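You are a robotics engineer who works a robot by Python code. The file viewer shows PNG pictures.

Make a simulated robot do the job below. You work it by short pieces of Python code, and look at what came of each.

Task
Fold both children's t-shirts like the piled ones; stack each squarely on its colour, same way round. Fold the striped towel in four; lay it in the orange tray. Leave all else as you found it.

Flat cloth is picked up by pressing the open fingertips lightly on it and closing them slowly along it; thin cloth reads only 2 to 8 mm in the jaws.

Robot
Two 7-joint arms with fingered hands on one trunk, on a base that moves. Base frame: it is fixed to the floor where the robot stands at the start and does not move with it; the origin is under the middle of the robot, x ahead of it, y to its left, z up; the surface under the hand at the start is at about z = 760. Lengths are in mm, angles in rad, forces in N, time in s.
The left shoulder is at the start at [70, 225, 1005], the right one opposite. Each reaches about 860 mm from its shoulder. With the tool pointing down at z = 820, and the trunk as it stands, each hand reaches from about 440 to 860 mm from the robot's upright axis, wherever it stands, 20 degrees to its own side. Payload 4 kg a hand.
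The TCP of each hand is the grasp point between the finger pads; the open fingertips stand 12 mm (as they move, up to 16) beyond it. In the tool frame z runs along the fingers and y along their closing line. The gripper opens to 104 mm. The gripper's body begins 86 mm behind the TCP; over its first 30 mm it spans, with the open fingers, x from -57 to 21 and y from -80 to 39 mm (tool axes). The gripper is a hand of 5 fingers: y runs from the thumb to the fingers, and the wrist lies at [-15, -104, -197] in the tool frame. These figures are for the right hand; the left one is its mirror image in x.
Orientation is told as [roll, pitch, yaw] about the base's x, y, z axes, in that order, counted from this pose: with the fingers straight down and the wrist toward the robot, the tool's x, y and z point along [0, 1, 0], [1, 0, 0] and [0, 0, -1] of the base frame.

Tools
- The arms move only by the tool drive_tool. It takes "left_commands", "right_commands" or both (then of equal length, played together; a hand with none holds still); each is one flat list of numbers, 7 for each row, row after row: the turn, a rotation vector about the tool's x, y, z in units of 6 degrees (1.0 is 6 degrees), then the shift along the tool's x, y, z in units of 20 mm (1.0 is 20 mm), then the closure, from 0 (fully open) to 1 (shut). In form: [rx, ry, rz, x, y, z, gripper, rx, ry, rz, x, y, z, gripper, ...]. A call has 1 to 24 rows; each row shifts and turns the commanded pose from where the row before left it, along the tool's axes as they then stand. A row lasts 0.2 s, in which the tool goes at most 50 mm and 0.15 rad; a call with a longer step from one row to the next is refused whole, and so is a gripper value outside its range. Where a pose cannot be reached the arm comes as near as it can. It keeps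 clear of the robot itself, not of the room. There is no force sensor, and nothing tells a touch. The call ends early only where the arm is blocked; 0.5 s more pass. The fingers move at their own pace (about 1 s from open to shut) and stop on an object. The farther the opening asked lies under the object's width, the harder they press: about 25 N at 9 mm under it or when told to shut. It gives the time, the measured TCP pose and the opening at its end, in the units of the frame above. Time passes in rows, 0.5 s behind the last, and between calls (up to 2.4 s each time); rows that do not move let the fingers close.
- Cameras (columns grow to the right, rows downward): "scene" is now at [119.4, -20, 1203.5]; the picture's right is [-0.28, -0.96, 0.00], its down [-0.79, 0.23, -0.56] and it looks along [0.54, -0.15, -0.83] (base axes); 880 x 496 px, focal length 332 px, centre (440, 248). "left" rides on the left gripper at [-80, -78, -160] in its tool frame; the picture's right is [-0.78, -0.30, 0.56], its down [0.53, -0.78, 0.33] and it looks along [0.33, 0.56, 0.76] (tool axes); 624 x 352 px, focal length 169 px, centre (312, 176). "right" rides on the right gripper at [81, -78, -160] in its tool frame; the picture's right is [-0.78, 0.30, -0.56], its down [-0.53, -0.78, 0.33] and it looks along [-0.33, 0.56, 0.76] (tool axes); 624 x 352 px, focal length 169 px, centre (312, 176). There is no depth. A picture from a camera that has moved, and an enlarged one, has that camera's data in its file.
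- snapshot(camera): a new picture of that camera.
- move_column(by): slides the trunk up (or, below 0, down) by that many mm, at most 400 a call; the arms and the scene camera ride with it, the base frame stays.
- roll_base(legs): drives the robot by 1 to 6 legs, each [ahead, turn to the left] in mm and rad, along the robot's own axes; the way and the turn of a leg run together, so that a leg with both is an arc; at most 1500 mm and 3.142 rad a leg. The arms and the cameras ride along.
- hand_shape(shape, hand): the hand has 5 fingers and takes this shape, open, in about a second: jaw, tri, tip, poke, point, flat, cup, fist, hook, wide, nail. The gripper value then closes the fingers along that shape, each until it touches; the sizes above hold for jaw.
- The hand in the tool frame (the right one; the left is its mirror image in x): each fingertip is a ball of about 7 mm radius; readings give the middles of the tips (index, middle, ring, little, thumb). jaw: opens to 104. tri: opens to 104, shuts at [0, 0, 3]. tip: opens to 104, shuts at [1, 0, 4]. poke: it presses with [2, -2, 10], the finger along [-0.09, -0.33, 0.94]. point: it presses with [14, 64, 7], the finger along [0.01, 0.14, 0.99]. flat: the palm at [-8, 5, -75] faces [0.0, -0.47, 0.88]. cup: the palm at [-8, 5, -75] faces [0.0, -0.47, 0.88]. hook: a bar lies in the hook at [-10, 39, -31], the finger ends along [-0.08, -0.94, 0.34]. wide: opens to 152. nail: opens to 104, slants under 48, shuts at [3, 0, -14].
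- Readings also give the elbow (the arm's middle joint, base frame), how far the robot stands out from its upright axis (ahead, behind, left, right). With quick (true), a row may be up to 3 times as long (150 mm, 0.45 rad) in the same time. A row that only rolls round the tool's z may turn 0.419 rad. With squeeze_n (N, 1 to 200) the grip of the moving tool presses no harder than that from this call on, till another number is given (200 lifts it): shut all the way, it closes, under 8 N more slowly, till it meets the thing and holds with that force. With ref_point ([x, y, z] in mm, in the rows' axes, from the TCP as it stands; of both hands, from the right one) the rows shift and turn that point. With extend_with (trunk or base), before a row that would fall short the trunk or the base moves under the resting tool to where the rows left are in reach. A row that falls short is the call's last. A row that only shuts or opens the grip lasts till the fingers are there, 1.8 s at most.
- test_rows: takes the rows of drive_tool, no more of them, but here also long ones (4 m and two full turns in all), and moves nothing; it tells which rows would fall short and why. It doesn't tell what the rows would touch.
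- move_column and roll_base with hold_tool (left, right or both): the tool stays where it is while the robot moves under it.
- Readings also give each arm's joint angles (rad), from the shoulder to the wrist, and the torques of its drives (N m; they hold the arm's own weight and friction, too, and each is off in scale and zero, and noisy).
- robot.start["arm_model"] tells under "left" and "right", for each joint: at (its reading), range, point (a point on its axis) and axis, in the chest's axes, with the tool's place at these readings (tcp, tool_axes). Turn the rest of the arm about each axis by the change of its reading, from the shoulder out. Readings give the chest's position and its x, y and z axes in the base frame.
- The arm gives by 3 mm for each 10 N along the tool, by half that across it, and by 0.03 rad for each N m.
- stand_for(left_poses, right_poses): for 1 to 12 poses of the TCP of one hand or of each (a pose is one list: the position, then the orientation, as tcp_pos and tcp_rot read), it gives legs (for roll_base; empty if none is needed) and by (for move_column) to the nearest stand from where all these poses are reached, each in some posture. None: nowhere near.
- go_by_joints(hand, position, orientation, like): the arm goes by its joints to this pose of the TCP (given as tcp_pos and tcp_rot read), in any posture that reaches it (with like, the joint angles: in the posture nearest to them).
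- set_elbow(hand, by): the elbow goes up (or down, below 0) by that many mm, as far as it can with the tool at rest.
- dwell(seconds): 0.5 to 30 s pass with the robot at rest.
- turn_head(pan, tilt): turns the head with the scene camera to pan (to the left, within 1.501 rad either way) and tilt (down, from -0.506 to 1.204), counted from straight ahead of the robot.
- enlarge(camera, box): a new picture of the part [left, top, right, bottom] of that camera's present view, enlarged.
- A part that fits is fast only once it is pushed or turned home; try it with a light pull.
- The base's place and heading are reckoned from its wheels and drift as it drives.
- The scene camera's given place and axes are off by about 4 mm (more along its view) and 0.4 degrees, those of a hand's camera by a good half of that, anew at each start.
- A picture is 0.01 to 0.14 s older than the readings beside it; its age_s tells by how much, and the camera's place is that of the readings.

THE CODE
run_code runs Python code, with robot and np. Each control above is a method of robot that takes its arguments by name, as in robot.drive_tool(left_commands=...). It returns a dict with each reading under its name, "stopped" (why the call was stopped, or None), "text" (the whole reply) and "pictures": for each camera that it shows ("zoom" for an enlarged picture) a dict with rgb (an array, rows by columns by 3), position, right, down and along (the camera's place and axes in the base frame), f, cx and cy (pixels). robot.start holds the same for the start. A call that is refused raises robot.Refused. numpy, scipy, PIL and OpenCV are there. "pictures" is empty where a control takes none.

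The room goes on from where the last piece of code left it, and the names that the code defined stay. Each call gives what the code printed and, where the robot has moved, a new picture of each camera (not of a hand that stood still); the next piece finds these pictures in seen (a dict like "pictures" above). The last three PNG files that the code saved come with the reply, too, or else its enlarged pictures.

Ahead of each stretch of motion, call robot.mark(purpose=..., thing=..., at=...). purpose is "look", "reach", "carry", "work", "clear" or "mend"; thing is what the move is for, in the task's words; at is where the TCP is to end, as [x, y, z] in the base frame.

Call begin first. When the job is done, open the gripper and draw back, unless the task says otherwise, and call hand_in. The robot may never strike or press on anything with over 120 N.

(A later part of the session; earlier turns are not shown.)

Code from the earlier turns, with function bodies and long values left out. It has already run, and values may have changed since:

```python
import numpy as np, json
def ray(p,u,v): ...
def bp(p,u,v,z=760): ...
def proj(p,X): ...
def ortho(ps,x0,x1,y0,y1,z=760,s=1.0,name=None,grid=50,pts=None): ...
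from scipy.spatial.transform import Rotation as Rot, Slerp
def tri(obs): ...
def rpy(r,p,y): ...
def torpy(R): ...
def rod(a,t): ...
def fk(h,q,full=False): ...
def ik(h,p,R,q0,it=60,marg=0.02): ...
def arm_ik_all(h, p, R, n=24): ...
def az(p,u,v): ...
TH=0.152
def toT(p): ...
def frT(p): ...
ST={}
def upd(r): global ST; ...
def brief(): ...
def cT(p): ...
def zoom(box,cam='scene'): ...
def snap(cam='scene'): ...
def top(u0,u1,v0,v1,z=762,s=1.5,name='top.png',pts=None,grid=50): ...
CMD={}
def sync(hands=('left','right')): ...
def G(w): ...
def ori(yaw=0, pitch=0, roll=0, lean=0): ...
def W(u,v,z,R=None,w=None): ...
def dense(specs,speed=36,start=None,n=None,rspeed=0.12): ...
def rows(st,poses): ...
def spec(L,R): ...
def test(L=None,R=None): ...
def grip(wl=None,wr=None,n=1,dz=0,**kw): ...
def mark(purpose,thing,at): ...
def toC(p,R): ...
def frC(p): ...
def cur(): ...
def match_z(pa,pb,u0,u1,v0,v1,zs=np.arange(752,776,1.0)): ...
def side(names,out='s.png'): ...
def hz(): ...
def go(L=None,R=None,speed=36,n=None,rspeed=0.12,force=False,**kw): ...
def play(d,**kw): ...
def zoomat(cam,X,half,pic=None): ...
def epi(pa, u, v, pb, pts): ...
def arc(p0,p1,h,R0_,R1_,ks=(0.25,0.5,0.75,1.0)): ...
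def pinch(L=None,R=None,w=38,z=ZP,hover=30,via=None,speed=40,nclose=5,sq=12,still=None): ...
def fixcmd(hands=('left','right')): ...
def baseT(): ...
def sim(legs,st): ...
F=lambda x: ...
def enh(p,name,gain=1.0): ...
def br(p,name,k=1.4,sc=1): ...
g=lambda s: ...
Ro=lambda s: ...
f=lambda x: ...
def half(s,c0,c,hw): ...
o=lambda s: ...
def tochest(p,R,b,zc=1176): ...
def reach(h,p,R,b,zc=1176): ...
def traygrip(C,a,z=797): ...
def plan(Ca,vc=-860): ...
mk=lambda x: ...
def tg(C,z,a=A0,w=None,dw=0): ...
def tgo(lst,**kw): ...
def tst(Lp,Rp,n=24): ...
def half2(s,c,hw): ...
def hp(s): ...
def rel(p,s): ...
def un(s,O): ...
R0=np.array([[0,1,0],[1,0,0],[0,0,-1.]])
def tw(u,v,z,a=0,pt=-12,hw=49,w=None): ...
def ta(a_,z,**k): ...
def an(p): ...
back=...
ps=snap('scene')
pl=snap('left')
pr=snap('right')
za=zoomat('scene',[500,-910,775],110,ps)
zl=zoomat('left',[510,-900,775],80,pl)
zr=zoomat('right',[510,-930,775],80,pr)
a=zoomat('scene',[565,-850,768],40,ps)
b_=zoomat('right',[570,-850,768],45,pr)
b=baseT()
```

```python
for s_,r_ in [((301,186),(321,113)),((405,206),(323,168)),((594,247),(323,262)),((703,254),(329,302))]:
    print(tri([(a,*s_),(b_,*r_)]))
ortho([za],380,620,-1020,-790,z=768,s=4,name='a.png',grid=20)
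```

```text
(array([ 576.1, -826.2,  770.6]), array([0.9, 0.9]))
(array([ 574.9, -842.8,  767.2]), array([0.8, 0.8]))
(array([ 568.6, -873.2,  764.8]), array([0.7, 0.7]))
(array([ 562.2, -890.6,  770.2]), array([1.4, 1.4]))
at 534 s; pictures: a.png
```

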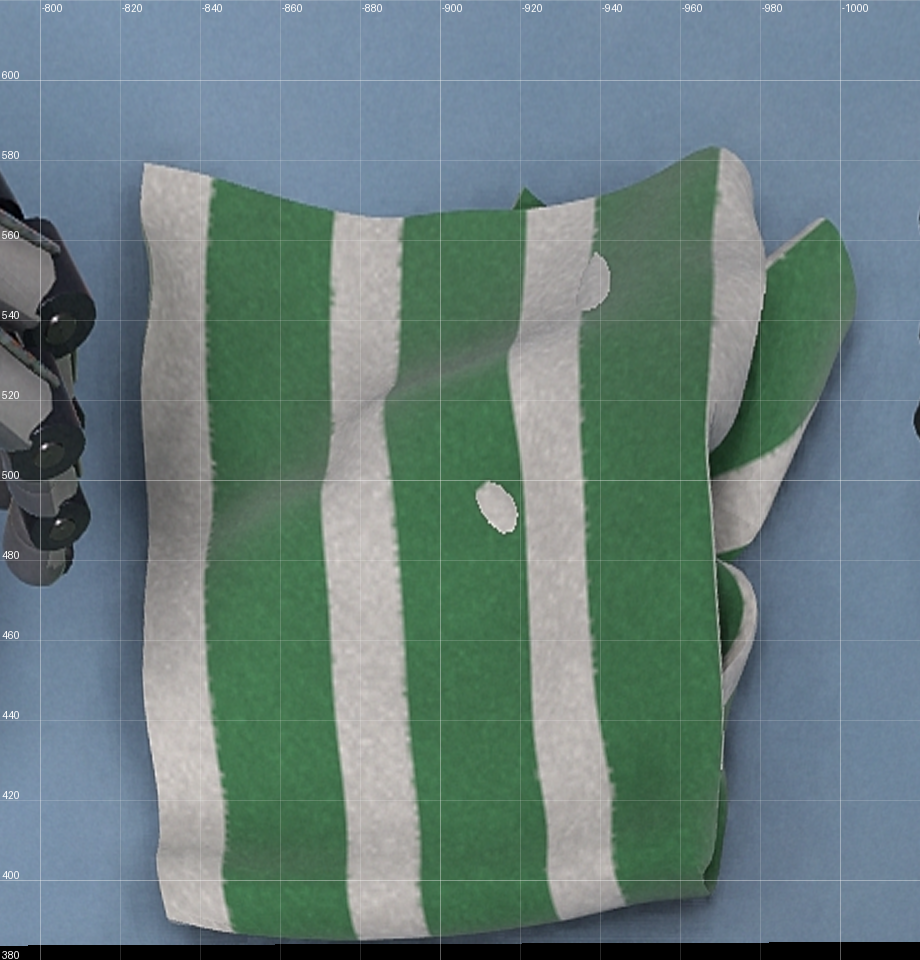

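```python
mark('mend','striped towel',[565,-841,772])
OL=ori(25,0)
pinch(L=(565,-841,OL),z=771,w=34,hover=35,via={'left':[W(510,-815,862,ori(-10,-5))]},sq=14,nclose=6,still={'left':'thumb'})
brief()
go(L=[W(540,-848,812)],speed=16)
brief();hz()
a=zoomat('left',CMD['left']['p']+[0,0,-10],40);br(a,'a.png',1.5,1)
b_=zoomat('right',CMD['left']['p']+[0,0,-20],70);br(b_,'b.png',1.3,1)
```

```text
rows 24 err {'left': array([0.7, 0.1, 0.7])} w {'left': 12.3}
left T [ 550.3 -848.1  771.7] rpyT [-0.005  0.002  0.431] w 12.3 elbowT [ 346. -600. 1066.] q [1.243, 0.262, -1.765, 1.468, 0.623, -1.41, 1.864]
right T [  440.4 -1029.4   860.1] rpyT [-0.002 -0.263  1.134] w 25.6 elbowT [  258. -1363.  1231.] q [1.908, 0.873, -2.539, 1.993, 0.714, 0.093, 0.714]
t 538.9 base [107.1, -890.1, 0.152] chest [107.6, -888.2, 1174.0] head [0.0, 0.977]
rows 4 err {'left': array([0.4, 0.2, 0.3])} w {'left': 4.9}
left T [ 540.4 -847.8  812.3] rpyT [-0.005  0.002  0.431] w 4.9 elbowT [ 350. -590. 1088.] q [1.309, 0.297, -1.742, 1.583, 0.677, -1.492, 1.871]
right T [  440.4 -1029.4   860. ] rpyT [-0.002 -0.263  1.134] w 25.6 elbowT [  258. -1363.  1231.] q [1.906, 0.873, -2.539, 1.993, 0.714, 0.093, 0.714]
t 540.3 base [107.1, -890.1, 0.152] chest [107.7, -888.1, 1174.1] head [0.0, 0.977]
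at 540 s; pictures: scene, left, hz.png, a.png, b.png
```

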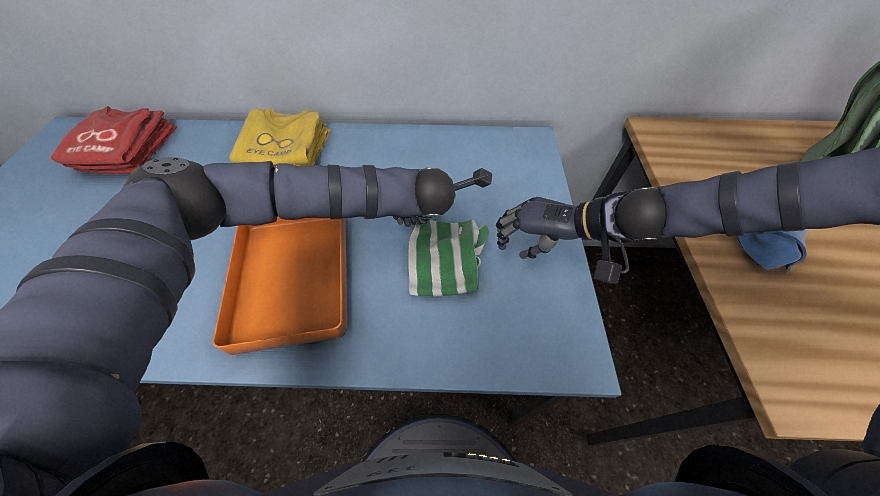

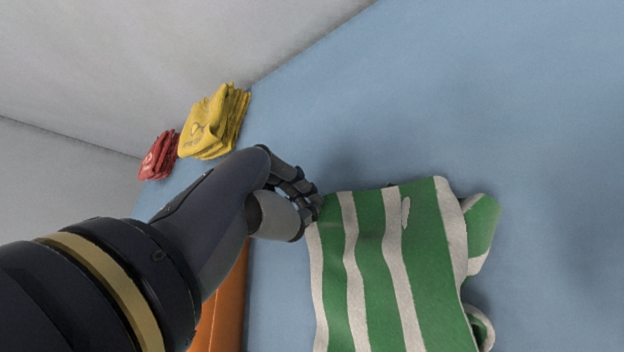

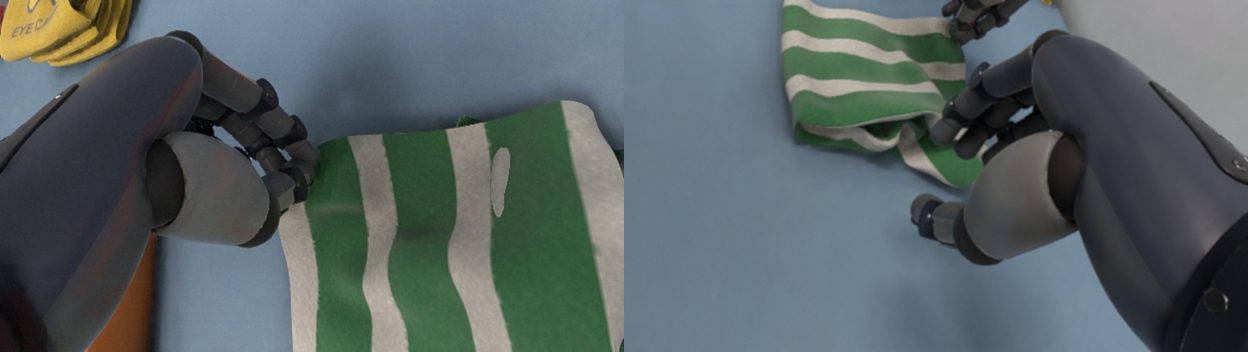

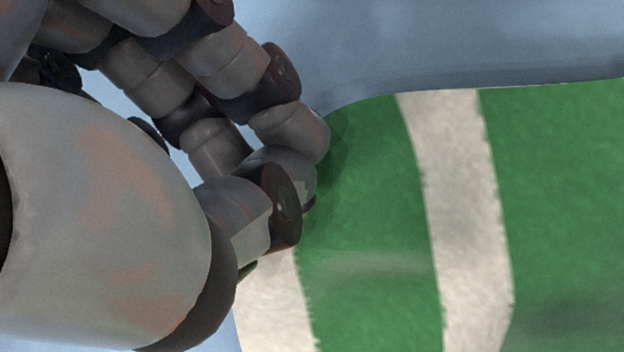

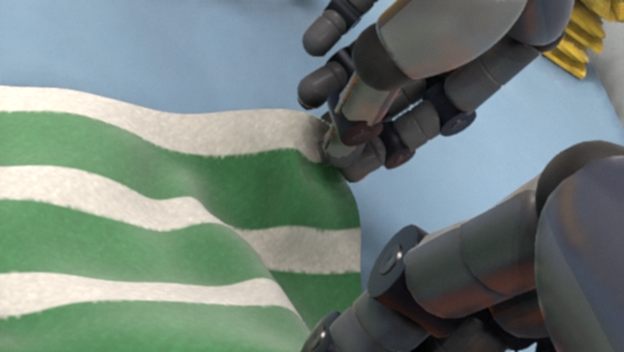

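```python
print(tri([(a,393,92),(b_,360,229)]),tri([(a,478,88),(b_,360,272)]))
for q in [(295,255),(312,340),(238,335)]:
    print(q,[np.round(bp(a,*q,z)).tolist() for z in (765,785,800)])
for q in [(297,150),(205,155),(285,108),(322,162)]:
    print(q,[np.round(bp(b_,*q,z)).tolist() for z in (765,785,800)])
ps=snap('scene');z2=zoomat('scene',[520,-850,780],45,ps);br(z2,'a.png',1.3,1)
```

```text
(array([ 563. , -861.8,  789.2]), array([0.5, 0.5])) (array([ 563. , -880.3,  783.3]), array([0.2, 0.2]))
(295, 255) [[528.0, -820.0, 765.0], [525.0, -833.0, 785.0], [524.0, -842.0, 800.0]]
(312, 340) [[506.0, -827.0, 765.0], [506.0, -839.0, 785.0], [506.0, -848.0, 800.0]]
(238, 335) [[507.0, -803.0, 765.0], [506.0, -817.0, 785.0], [506.0, -828.0, 800.0]]
(297, 150) [[564.0, -797.0, 765.0], [543.0, -824.0, 785.0], [527.0, -844.0, 800.0]]
(205, 155) [[510.0, -823.0, 765.0], [493.0, -848.0, 785.0], [481.0, -866.0, 800.0]]
(285, 108) [[563.0, -770.0, 765.0], [542.0, -799.0, 785.0], [526.0, -821.0, 800.0]]
(322, 162) [[579.0, -798.0, 765.0], [556.0, -825.0, 785.0], [539.0, -845.0, 800.0]]
at 540 s; pictures: a.png
```

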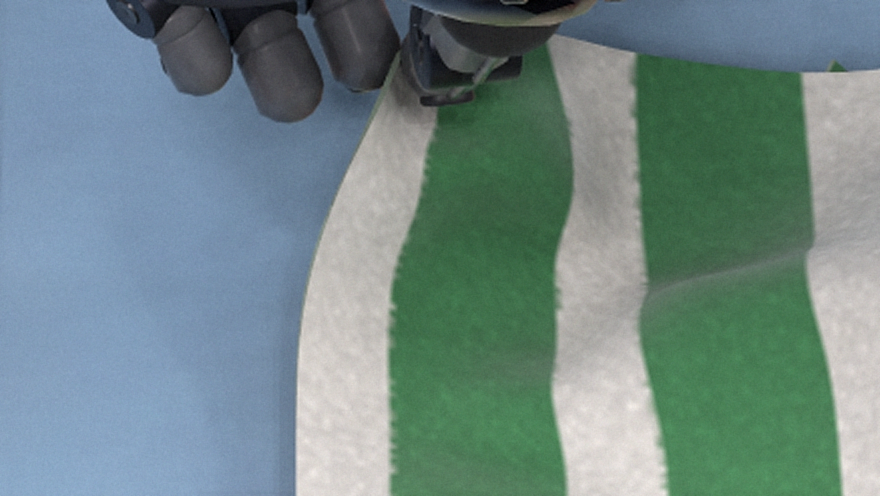

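```python
mark('mend','striped towel',[300,-845,870])
go(L=[W(485,-848,870,ori(12,0)),W(395,-846,905,ori(-8,0)),W(330,-843,890,ori(-22,0)),W(295,-840,858,ori(-28,0))],speed=22)
brief();hz()
top(200,680,-1080,-720,764,2.0,grid=20)
```

```text
Traceback (most recent call last):
  File "code188", line 2, in <module>
    go(L=[W(485,-848,870,ori(12,0)),W(395,-846,905,ori(-8,0)),W(330,-843,890,ori(-22,0)),W(295,-840,858,ori(-28,0))],speed=22)
    ~~^^^^^^^^^^^^^^^^^^^^^^^^^^^^^^^^^^^^^^^^^^^^^^^^^^^^^^^^^^^^^^^^^^^^^^^^^^^^^^^^^^^^^^^^^^^^^^^^^^^^^^^^^^^^^^^^^^^^^^^^
  File "code22", line 7, in go
    raise RuntimeError('not moved: '+t.split('fingertips')[0])
RuntimeError: not moved: left hand would fall short: row 14 (row 14: joint 4 at its end (1 is at the shoulder); short by 7.0 mm and 0.017 rad; the last pose is in reach with the trunk moved by 50.0 mm; with extend_with the robot looks for a place from which the rows are in reach)
left
at 540 s; pictures: scene
```

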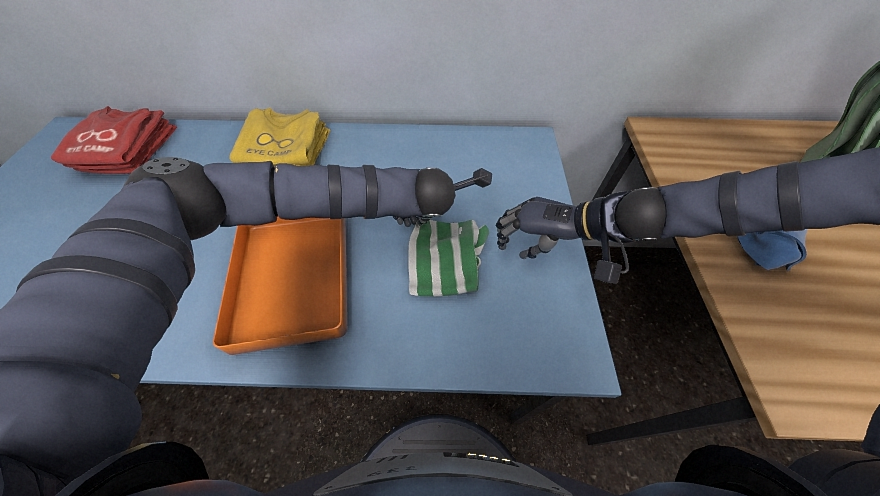

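```python
go(L=[W(485,-850,870,ori(12,0)),W(398,-855,905,ori(-8,3)),W(335,-865,892,ori(-22,6)),W(305,-872,862,ori(-28,8))],speed=22)
brief();hz()
top(200,680,-1080,-720,764,2.0,grid=20)
```

```text
rows 14 err {'left': array([ 0. ,  0.3, -0.4])} w {'left': 4.0}
left T [ 305.  -871.7  861.6] rpyT [-0.002  0.136 -0.491] w 4.0 elbowT [ 335. -529. 1119.] q [1.401, 0.492, -1.847, 2.382, 0.693, -1.393, 1.522]
right T [  440.3 -1029.4   859.6] rpyT [-0.002 -0.263  1.134] w 25.6 elbowT [  259. -1363.  1231.] q [1.904, 0.873, -2.539, 1.991, 0.714, 0.093, 0.712]
t 543.5 base [107.1, -890.1, 0.152] chest [107.7, -888.2, 1174.5] head [0.0, 0.977]
at 544 s; pictures: scene, left, hz.png, top.png
```

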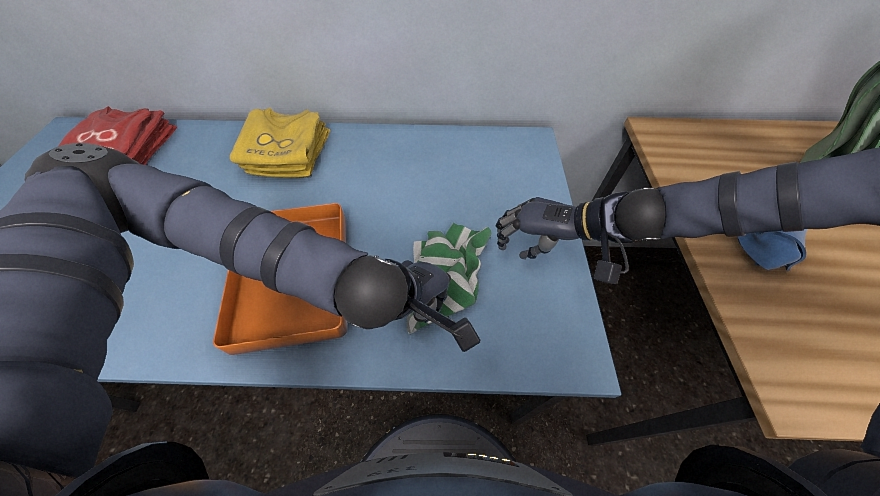

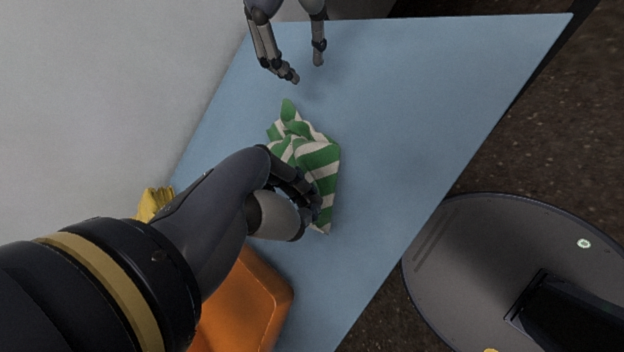

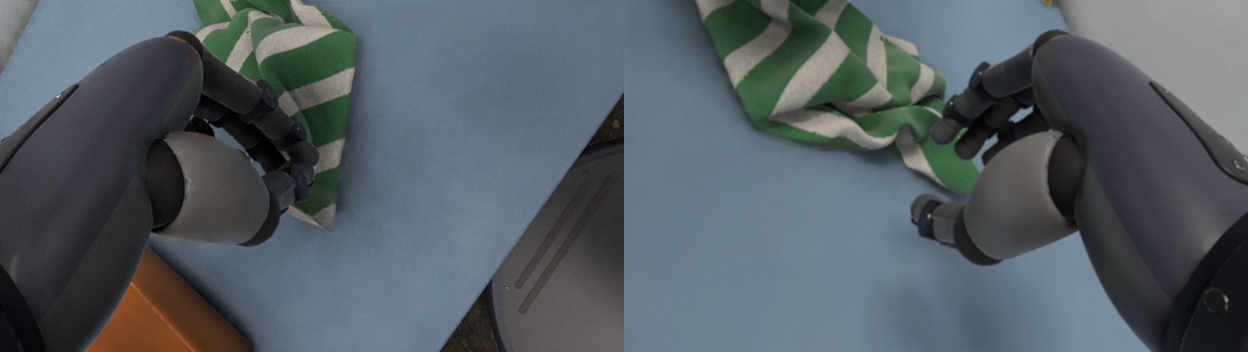

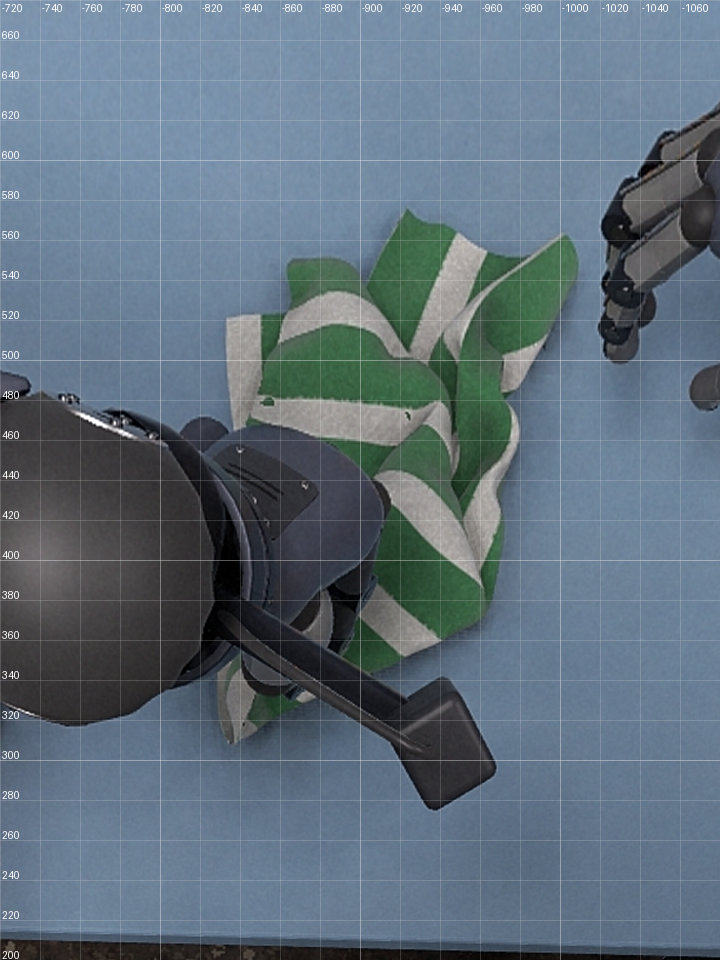

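```python
ps=snap('scene');pl=snap('left');pr=snap('right')
za=zoomat('scene',[505,-880,770],60,ps);br(za,'a.png',1.2,1)
zl=zoomat('left',[335,-850,765],40,pl);br(zl,'b.png',1.6,1)
zr=zoomat('right',[470,-870,770],80,pr);br(zr,'c.png',1.4,1)
```

```text
at 544 s; pictures: a.png, b.png, c.png
```

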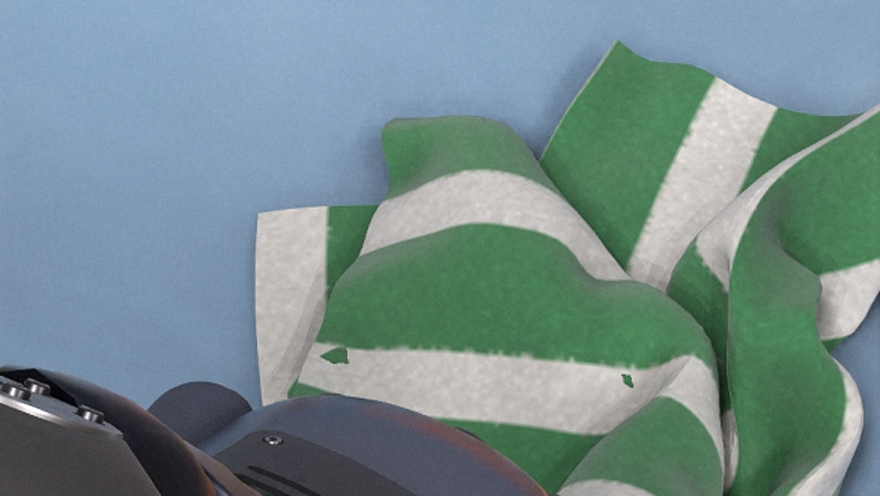

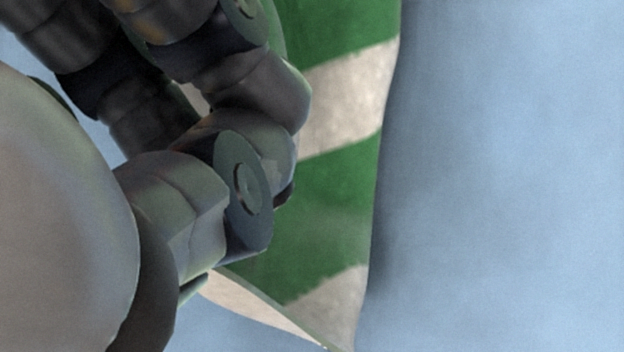

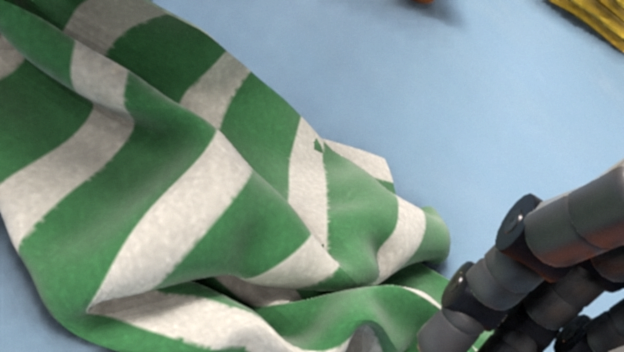

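```python
mark('mend','striped towel',[330,-835,772])
OL=ori(-85,-5)
go(L=[W(325,-812,835,OL,40)],speed=30,rspeed=0.14)
brief()
ps=snap('scene');pl=snap('left');pr=snap('right')
za=zoomat('scene',[400,-890,770],110,ps);br(za,'a.png',1.2,1)
zl=zoomat('left',[345,-850,768],50,pl);br(zl,'b.png',1.5,1)
zr=zoomat('right',[360,-870,770],70,pr);br(zr,'c.png',1.4,1)
```

```text
rows 9 err {'left': array([0.5, 0.6, 0.2])} w {'left': 40.7}
left T [ 325.5 -811.4  835.2] rpyT [ 0.005 -0.092 -1.482] w 40.7 elbowT [ 287. -453. 1220.] q [1.815, 0.747, -2.449, 2.201, 1.267, -0.162, -0.01]
right T [  440.4 -1029.    860.2] rpyT [-0.002 -0.263  1.134] w 25.6 elbowT [  258. -1363.  1231.] q [1.908, 0.873, -2.539, 1.993, 0.714, 0.093, 0.714]
t 545.9 base [107.1, -890.1, 0.152] chest [107.5, -887.9, 1174.0] head [0.0, 0.977]
at 546 s; pictures: scene, left, a.png, b.png, c.png
```

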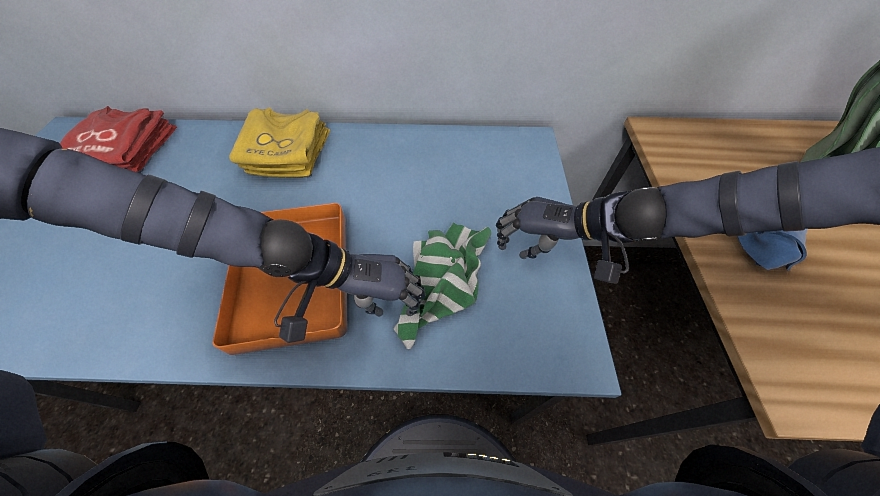

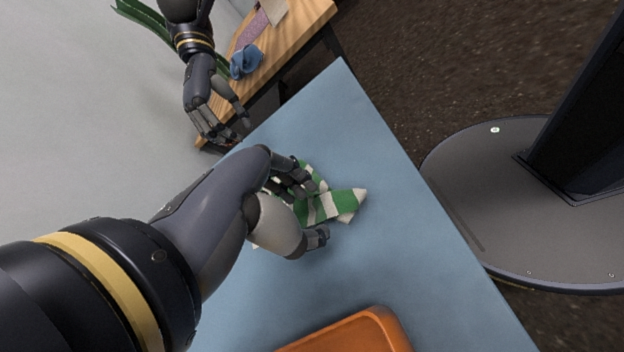

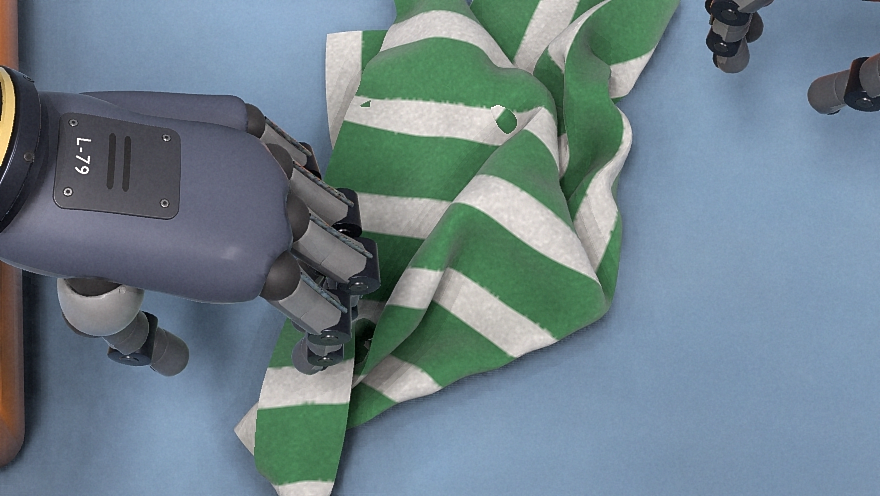

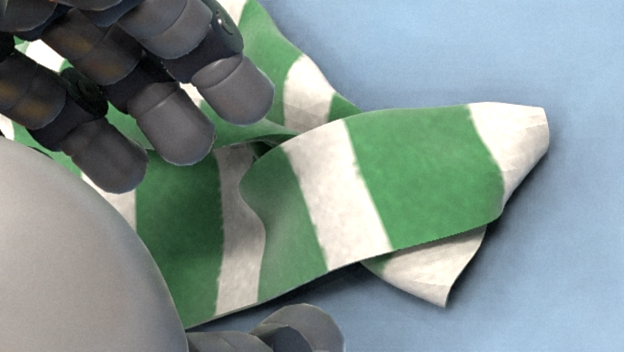

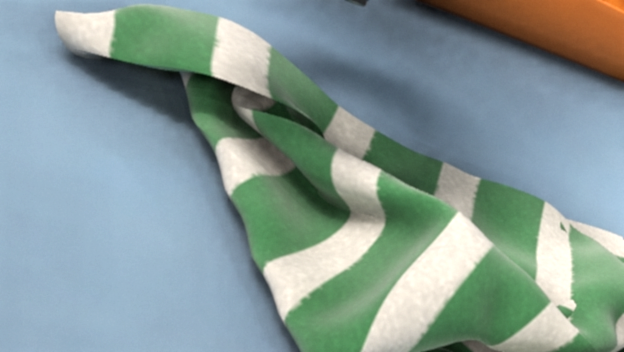

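```python
mark('mend','striped towel',[553,-925,772])
OR=ori(62,0)
go(L=[W(470,-760,870,ori(-85,-10),34)],R=[W(556,-928,825,OR,32)],speed=36)
brief()
ps=snap('scene');pl=snap('left');pr=snap('right')
za=zoomat('scene',[535,-890,768],55,ps);br(za,'a.png',1.2,1)
zl=zoomat('left',[535,-890,768],50,pl);br(zl,'b.png',1.5,1)
zr=zoomat('right',[545,-915,768],40,pr);br(zr,'c.png',1.4,1)
```

```text
rows 6 err {'left': array([0.2, 0.3, 0.2]), 'right': array([-0.6,  0.8,  0.3])} w {'left': 34.0, 'right': 29.6}
left T [ 470.2 -759.7  870.2] rpyT [ 0.007 -0.178 -1.489] w 34.0 elbowT [ 262. -424. 1160.] q [1.536, 0.888, -1.92, 1.698, 2.313, -0.665, -1.19]
right T [ 555.4 -927.2  825.3] rpyT [-0.005  0.003  1.082] w 29.6 elbowT [  361. -1176.  1244.] q [1.836, 0.213, -2.56, 1.436, -0.136, 0.182, 2.073]
t 547.8 base [107.1, -890.1, 0.152] chest [107.3, -888.2, 1174.4] head [0.0, 0.977]
at 548 s; pictures: scene, right, left, a.png, b.png, c.png
```

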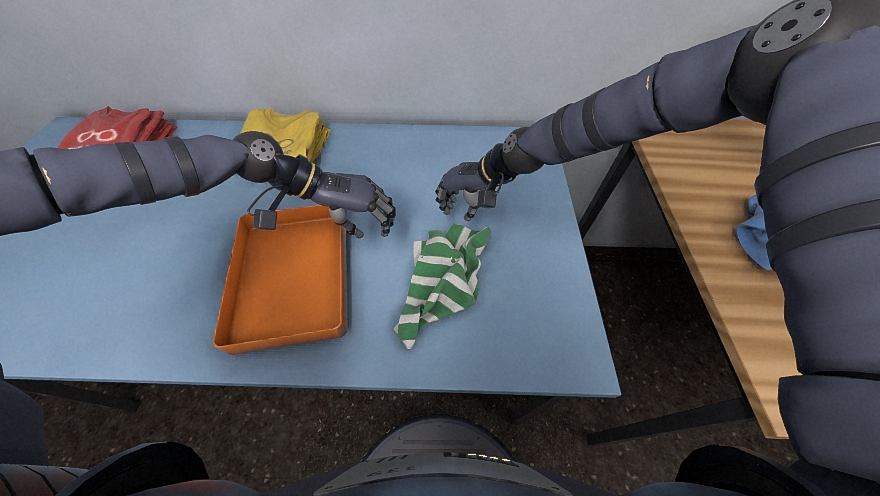

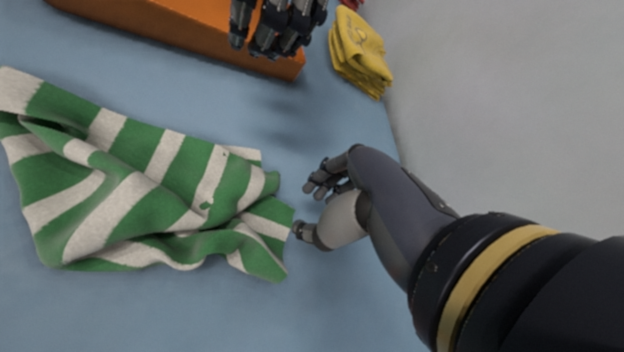

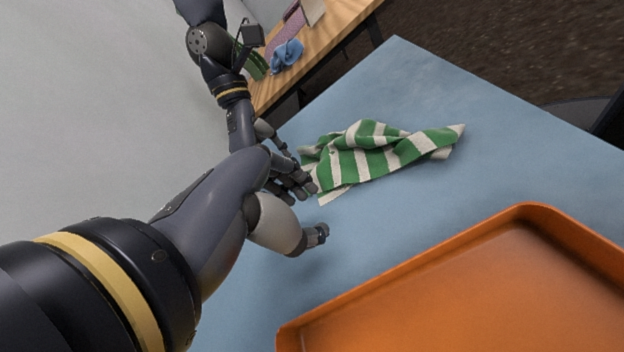

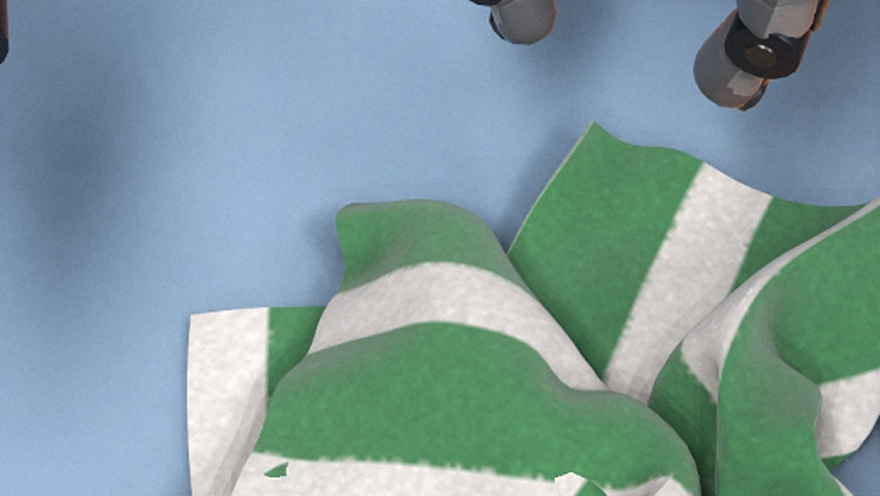

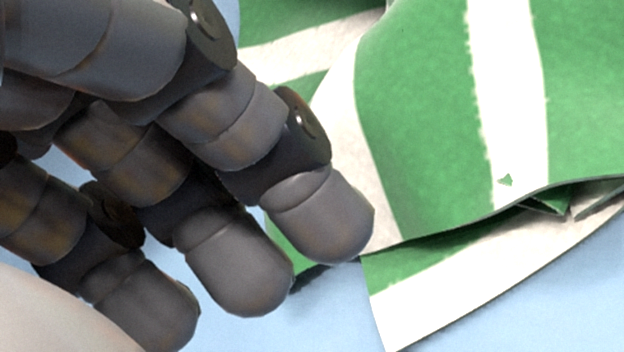

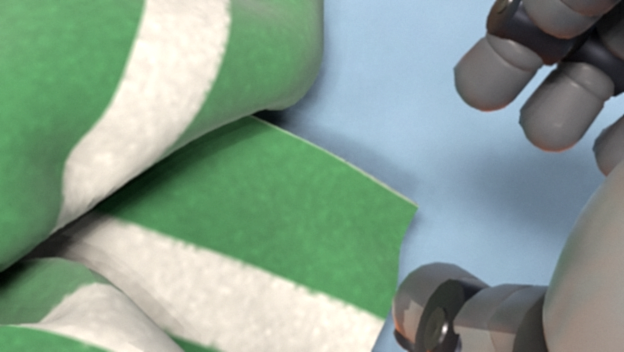

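```python
print('corner',tri([(za,593,122),(zr,417,207)]))
print('stripe end',tri([(za,703,162),(zr,386,319)]))
for z in (762,766,770): print(z,[np.round(bp(za,*q,z)[:2]).tolist() for q in [(550,180),(508,252)]],[np.round(bp(zr,*q,z)[:2]).tolist() for q in [(335,155),(255,118)]])
ortho([za],480,600,-990,-820,z=766,s=5,name='a.png',grid=10)
```

```text
corner (array([ 566.1, -922.7,  776.4]), array([0.5, 0.5]))
stripe end (array([ 559.1, -947.1,  771. ]), array([1., 1.]))
762 [[560.0, -914.0], [540.0, -904.0]] [[553.0, -907.0], [534.0, -899.0]]
766 [[557.0, -913.0], [537.0, -904.0]] [[551.0, -908.0], [532.0, -900.0]]
770 [[554.0, -913.0], [534.0, -904.0]] [[549.0, -909.0], [530.0, -901.0]]
at 548 s; pictures: a.png
```

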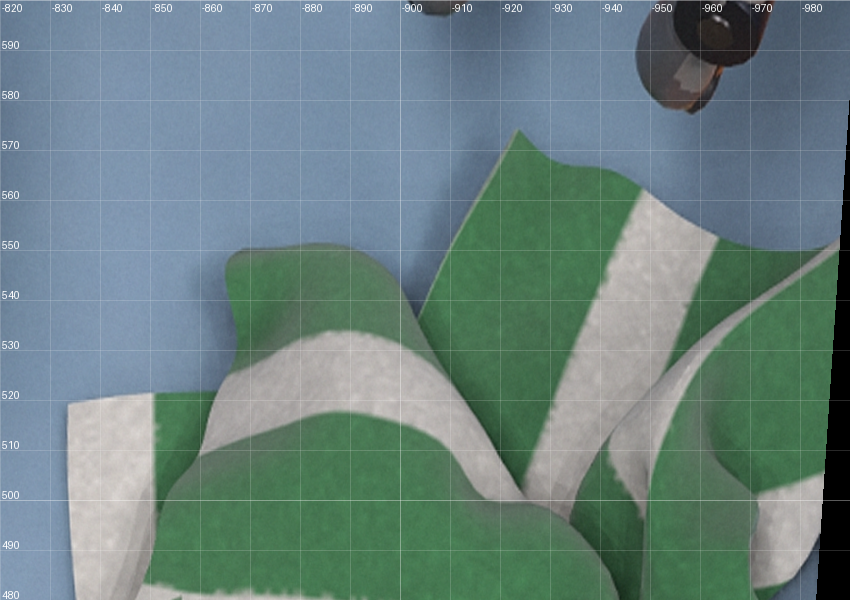

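```python
OR=ori(52,4)
pinch(R=(548,-925,OR),z=771.5,w=28,hover=24,sq=14,nclose=6,still={'right':'thumb'})
brief()
go(R=[W(545,-945,808)],speed=14)
brief()
zr=zoomat('right',CMD['right']['p']+[0,0,-5],35);br(zr,'c.png',1.4,1)
zl=zoomat('left',CMD['right']['p']+[0,0,-15],55);br(zl,'b.png',1.4,1)
```

```text
Traceback (most recent call last):
  File "code194", line 2, in <module>
    pinch(R=(548,-925,OR),z=771.5,w=28,hover=24,sq=14,nclose=6,still={'right':'thumb'})
    ~~~~~^^^^^^^^^^^^^^^^^^^^^^^^^^^^^^^^^^^^^^^^^^^^^^^^^^^^^^^^^^^^^^^^^^^^^^^^^^^^^^
  File "code67", line 17, in pinch
    if 'every row is in reach' not in t: raise RuntimeError('not moved: '+t.split('fingertips')[0])
                                         ^^^^^^^^^^^^^^^^^^^^^^^^^^^^^^^^^^^^^^^^^^^^^^^^^^^^^^^^^^
RuntimeError: not moved: right hand would fall short: row 3 (row 3: joint 3, 7 at its end (1 is at the shoulder); short by 6.0 mm and 0.017 rad; another posture of the arm reaches the last pose; with extend_with the robot looks for a place from which the rows are in reach)
right
at 548 s; pictures: scene
```

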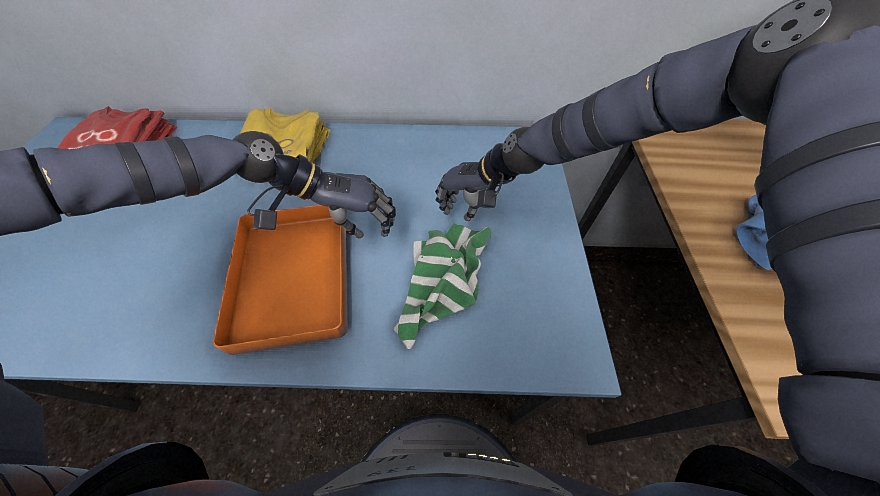

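```python
r=robot.set_elbow(hand='right',by=-170);upd(r);print(r['stopped']);brief()
```

```text
None
left T [ 470.5 -759.3  870.1] rpyT [ 0.007 -0.178 -1.489] w 33.8 elbowT [ 262. -424. 1161.] q [1.538, 0.888, -1.927, 1.696, 2.318, -0.661, -1.194]
right T [ 556.3 -927.3  825.9] rpyT [-0.007  0.002  1.08 ] w 29.6 elbowT [  324. -1262.  1076.] q [1.229, 0.511, -1.517, 1.436, -1.744, 0.78, 2.95]
t 550.4 base [107.1, -890.1, 0.152] chest [107.6, -887.9, 1175.1] head [0.0, 0.977]
at 550 s; pictures: scene
```

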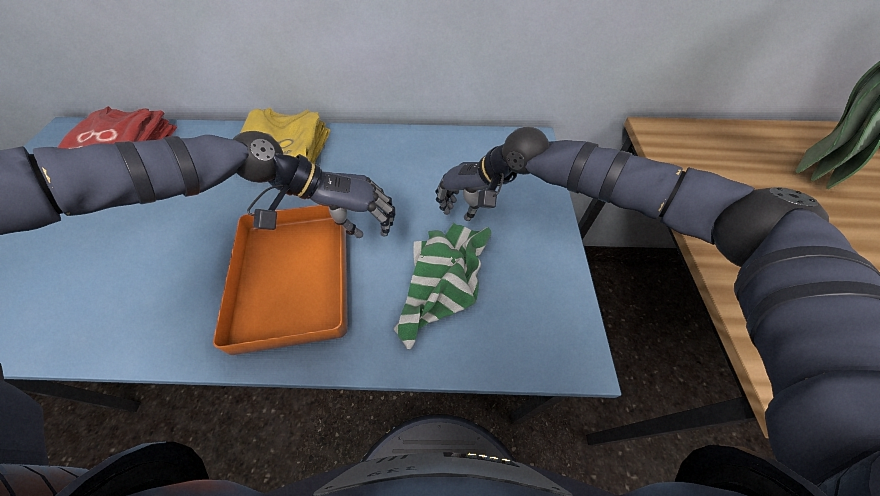

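```python
OR=ori(52,4)
Rb=Rot.from_euler('z',TH).as_matrix()@OR
eul=Rot.from_matrix(Rb@R0.T).as_euler('xyz')
pos=frT([548,-925,832])
mark('mend','striped towel',[548,-925,832])
r=robot.go_by_joints(hand='right',position=[float(x) for x in pos],orientation=[float(x) for x in eul],like=[1.2,0.45,-1.5,1.4,1.3,-0.8,-0.1]);upd(r);print(r['stopped'])
CMD['right']['p']=np.array([548,-925,832.]);CMD['right']['R']=OR
brief()
```

```text
None
left T [ 470.6 -759.4  869.9] rpyT [ 0.007 -0.178 -1.489] w 33.8 elbowT [ 262. -424. 1160.] q [1.539, 0.888, -1.927, 1.698, 2.318, -0.663, -1.192]
right T [ 548.2 -925.1  831.9] rpyT [0.    0.068 0.911] w 29.6 elbowT [  320. -1255.  1057.] q [1.157, 0.49, -1.391, 1.506, 1.152, -0.951, 0.105]
t 554.7 base [107.1, -890.1, 0.152] chest [107.7, -887.9, 1174.4] head [0.0, 0.977]
at 555 s; pictures: scene, right
```

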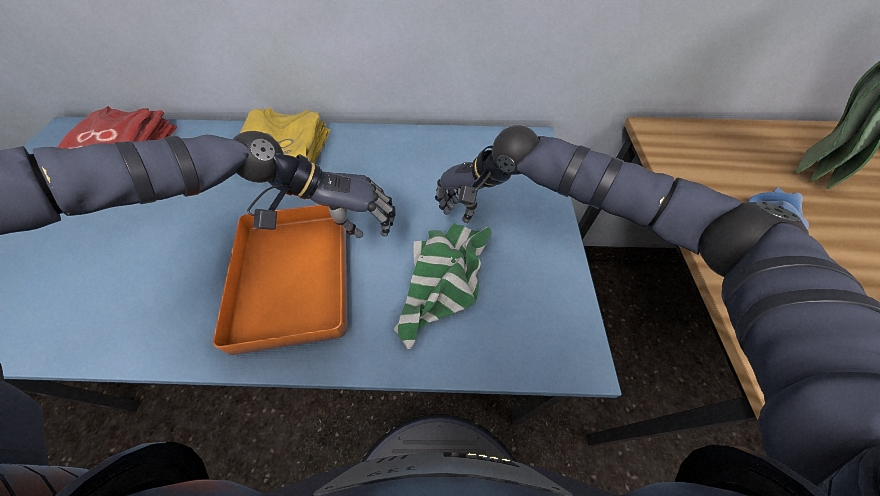

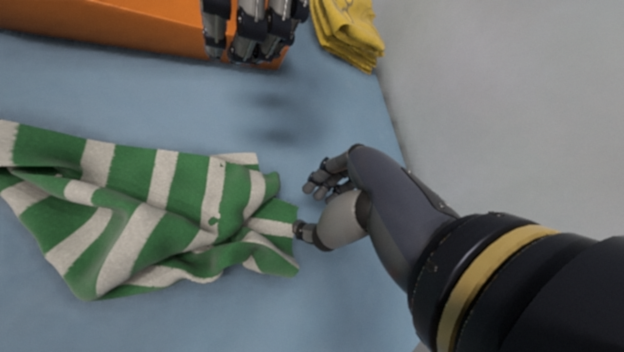

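```python
mark('mend','striped towel',[548,-925,772])
pinch(R=(548,-925,OR),z=771.5,w=28,hover=24,sq=14,nclose=6,still={'right':'thumb'})
brief()
go(R=[W(545,-945,808)],speed=14)
brief()
zr=zoomat('right',CMD['right']['p']+[0,0,-5],35);br(zr,'c.png',1.4,1)
zl=zoomat('left',CMD['right']['p']+[0,0,-15],55);br(zl,'b.png',1.4,1)
```

```text
rows 11 err {'right': array([0.5, 0.3, 0.1])} w {'right': 10.3}
left T [ 470.6 -759.4  870.1] rpyT [ 0.007 -0.178 -1.489] w 33.8 elbowT [ 262. -424. 1160.] q [1.539, 0.888, -1.927, 1.698, 2.318, -0.663, -1.192]
right T [ 539.9 -935.7  772.6] rpyT [-0.002  0.068  0.909] w 10.3 elbowT [  305. -1257.  1029.] q [1.054, 0.494, -1.41, 1.456, 1.093, -0.852, 0.068]
t 557.3 base [107.1, -890.1, 0.152] chest [107.7, -888.0, 1174.4] head [0.0, 0.977]
rows 4 err {'right': array([ 0.2,  0.5, -0.4])} w {'right': 0.0}
left T [ 470.5 -759.4  870. ] rpyT [ 0.007 -0.178 -1.489] w 33.8 elbowT [ 262. -424. 1160.] q [1.539, 0.888, -1.927, 1.698, 2.318, -0.663, -1.192]
right T [ 545.2 -944.5  807.6] rpyT [-0.002  0.068  0.909] w 0.0 elbowT [  310. -1267.  1049.] q [1.121, 0.531, -1.407, 1.504, 1.15, -0.897, 0.07]
t 558.6 base [107.1, -890.1, 0.152] chest [107.7, -888.0, 1174.1] head [0.0, 0.977]
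at 559 s; pictures: scene, right, c.png, b.png
```

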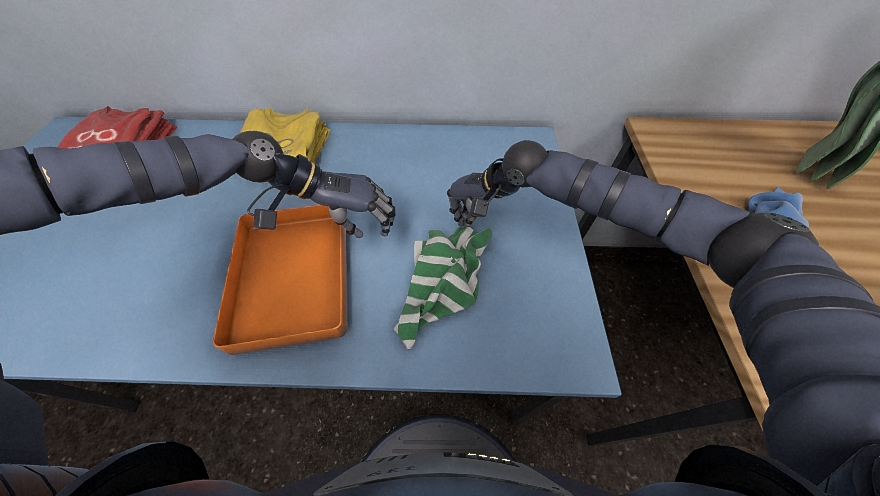

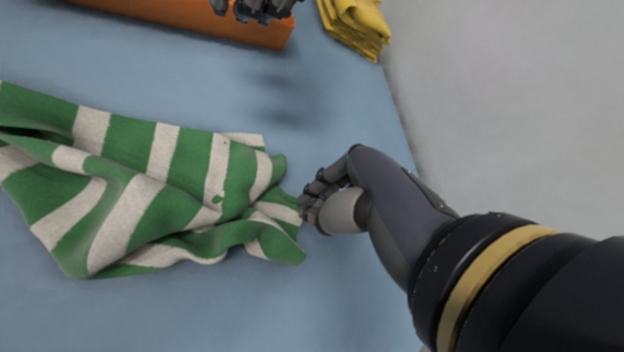

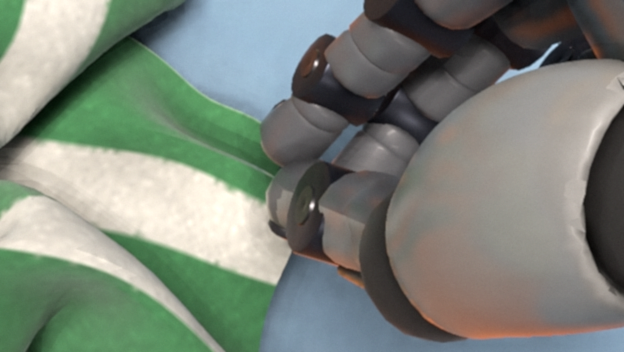

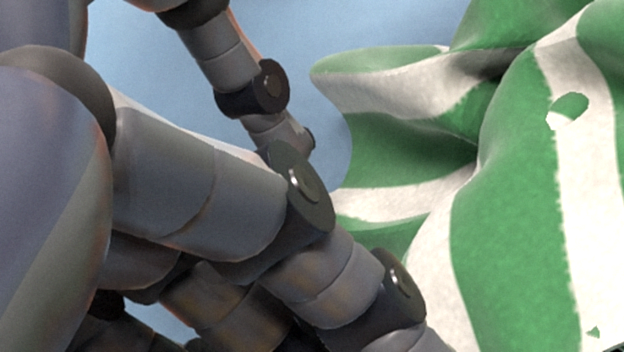

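```python
ps=snap('scene');za=zoomat('scene',[535,-915,775],50,ps);br(za,'a.png',1.2,1)
ortho([za],480,600,-1010,-820,z=766,s=4.5,name='b.png',grid=10)
print(tri([(za,440,248),(zr,280,280)]) if 0 else '')
for z in (763,770,790):print(z,[np.round(bp(zr,*q,z)).tolist() for q in [(135,38),(200,90),(258,120),(278,280),(262,345),(268,195)]])
```

```text
763 [[530.0, -905.0, 763.0], [544.0, -919.0, 763.0], [557.0, -928.0, 763.0], [554.0, -965.0, 763.0], [547.0, -978.0, 763.0], [556.0, -946.0, 763.0]]
770 [[527.0, -906.0, 770.0], [540.0, -920.0, 770.0], [553.0, -928.0, 770.0], [550.0, -965.0, 770.0], [543.0, -977.0, 770.0], [552.0, -946.0, 770.0]]
790 [[518.0, -910.0, 790.0], [530.0, -922.0, 790.0], [542.0, -930.0, 790.0], [540.0, -963.0, 790.0], [533.0, -974.0, 790.0], [541.0, -946.0, 790.0]]
at 559 s; pictures: a.png, b.png
```

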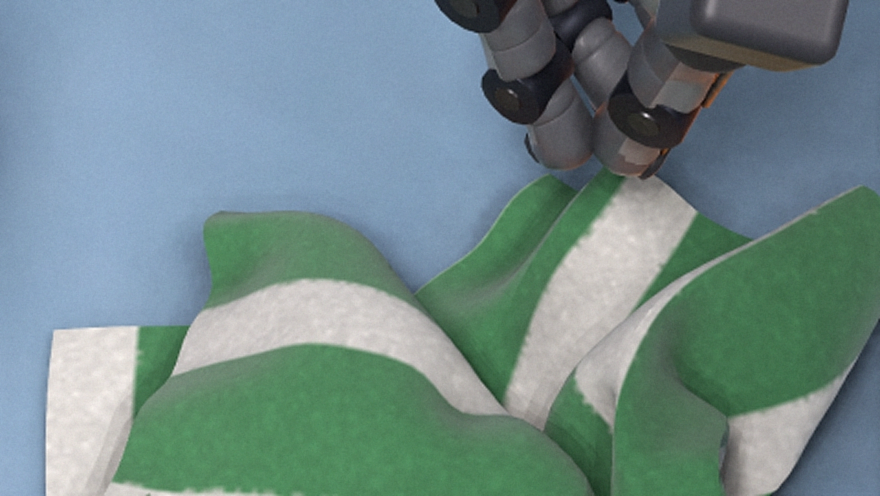

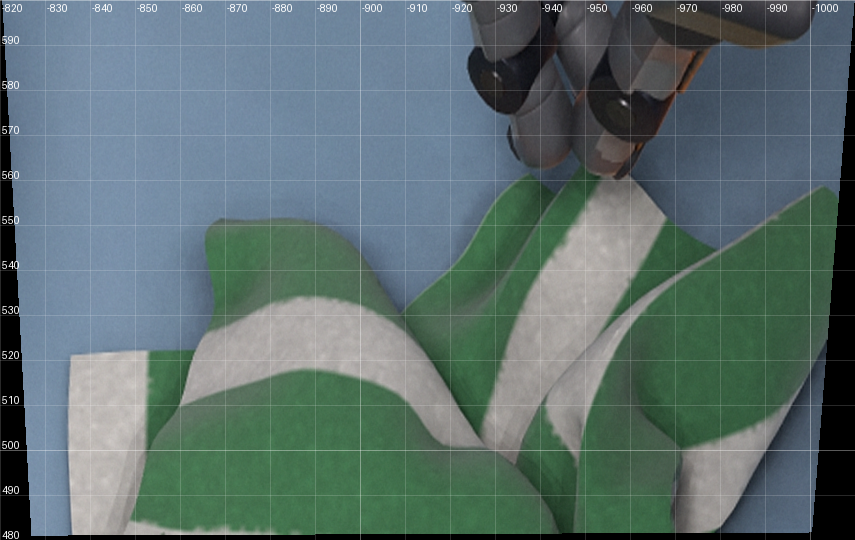

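```python
OR=ori(62,-2)
mark('mend','striped towel',[542,-946,770])
pinch(R=(542,-946,OR),z=770,w=30,hover=34,sq=14,nclose=6)
brief()
go(R=[W(546,-952,806)],speed=14)
brief()
zr=zoomat('right',CMD['right']['p']+[0,0,-5],35);br(zr,'c.png',1.4,1)
zl=zoomat('left',CMD['right']['p']+[0,0,-15],55);br(zl,'b.png',1.4,1)
za=zoomat('scene',[535,-935,790],55);br(za,'a.png',1.2,1)
```

```text
rows 12 err {'right': array([0.4, 0.6, 1.4])} w {'right': 10.6}
left T [ 470.2 -759.2  870.2] rpyT [ 0.007 -0.178 -1.489] w 33.8 elbowT [ 262. -424. 1160.] q [1.539, 0.888, -1.927, 1.698, 2.318, -0.663, -1.192]
right T [ 542.4 -945.4  771.4] rpyT [ 0.003 -0.037  1.084] w 10.6 elbowT [  295. -1272.  1025.] q [1.023, 0.548, -1.381, 1.422, 1.328, -0.74, -0.314]
t 562.1 base [107.1, -890.1, 0.152] chest [107.1, -887.8, 1174.1] head [0.0, 0.977]
rows 4 err {'right': array([ 0.6, -0.1, -0.2])} w {'right': 8.6}
left T [ 470.6 -759.4  870.1] rpyT [ 0.007 -0.178 -1.489] w 33.8 elbowT [ 262. -424. 1160.] q [1.539, 0.888, -1.927, 1.698, 2.318, -0.663, -1.192]
right T [ 546.6 -952.1  805.8] rpyT [ 0.002 -0.035  1.084] w 8.6 elbowT [  297. -1282.  1040.] q [1.07, 0.579, -1.354, 1.477, 1.347, -0.803, -0.29]
t 563.5 base [107.1, -890.1, 0.152] chest [107.7, -887.9, 1174.1] head [0.0, 0.977]
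at 564 s; pictures: scene, right, c.png, b.png, a.png
```

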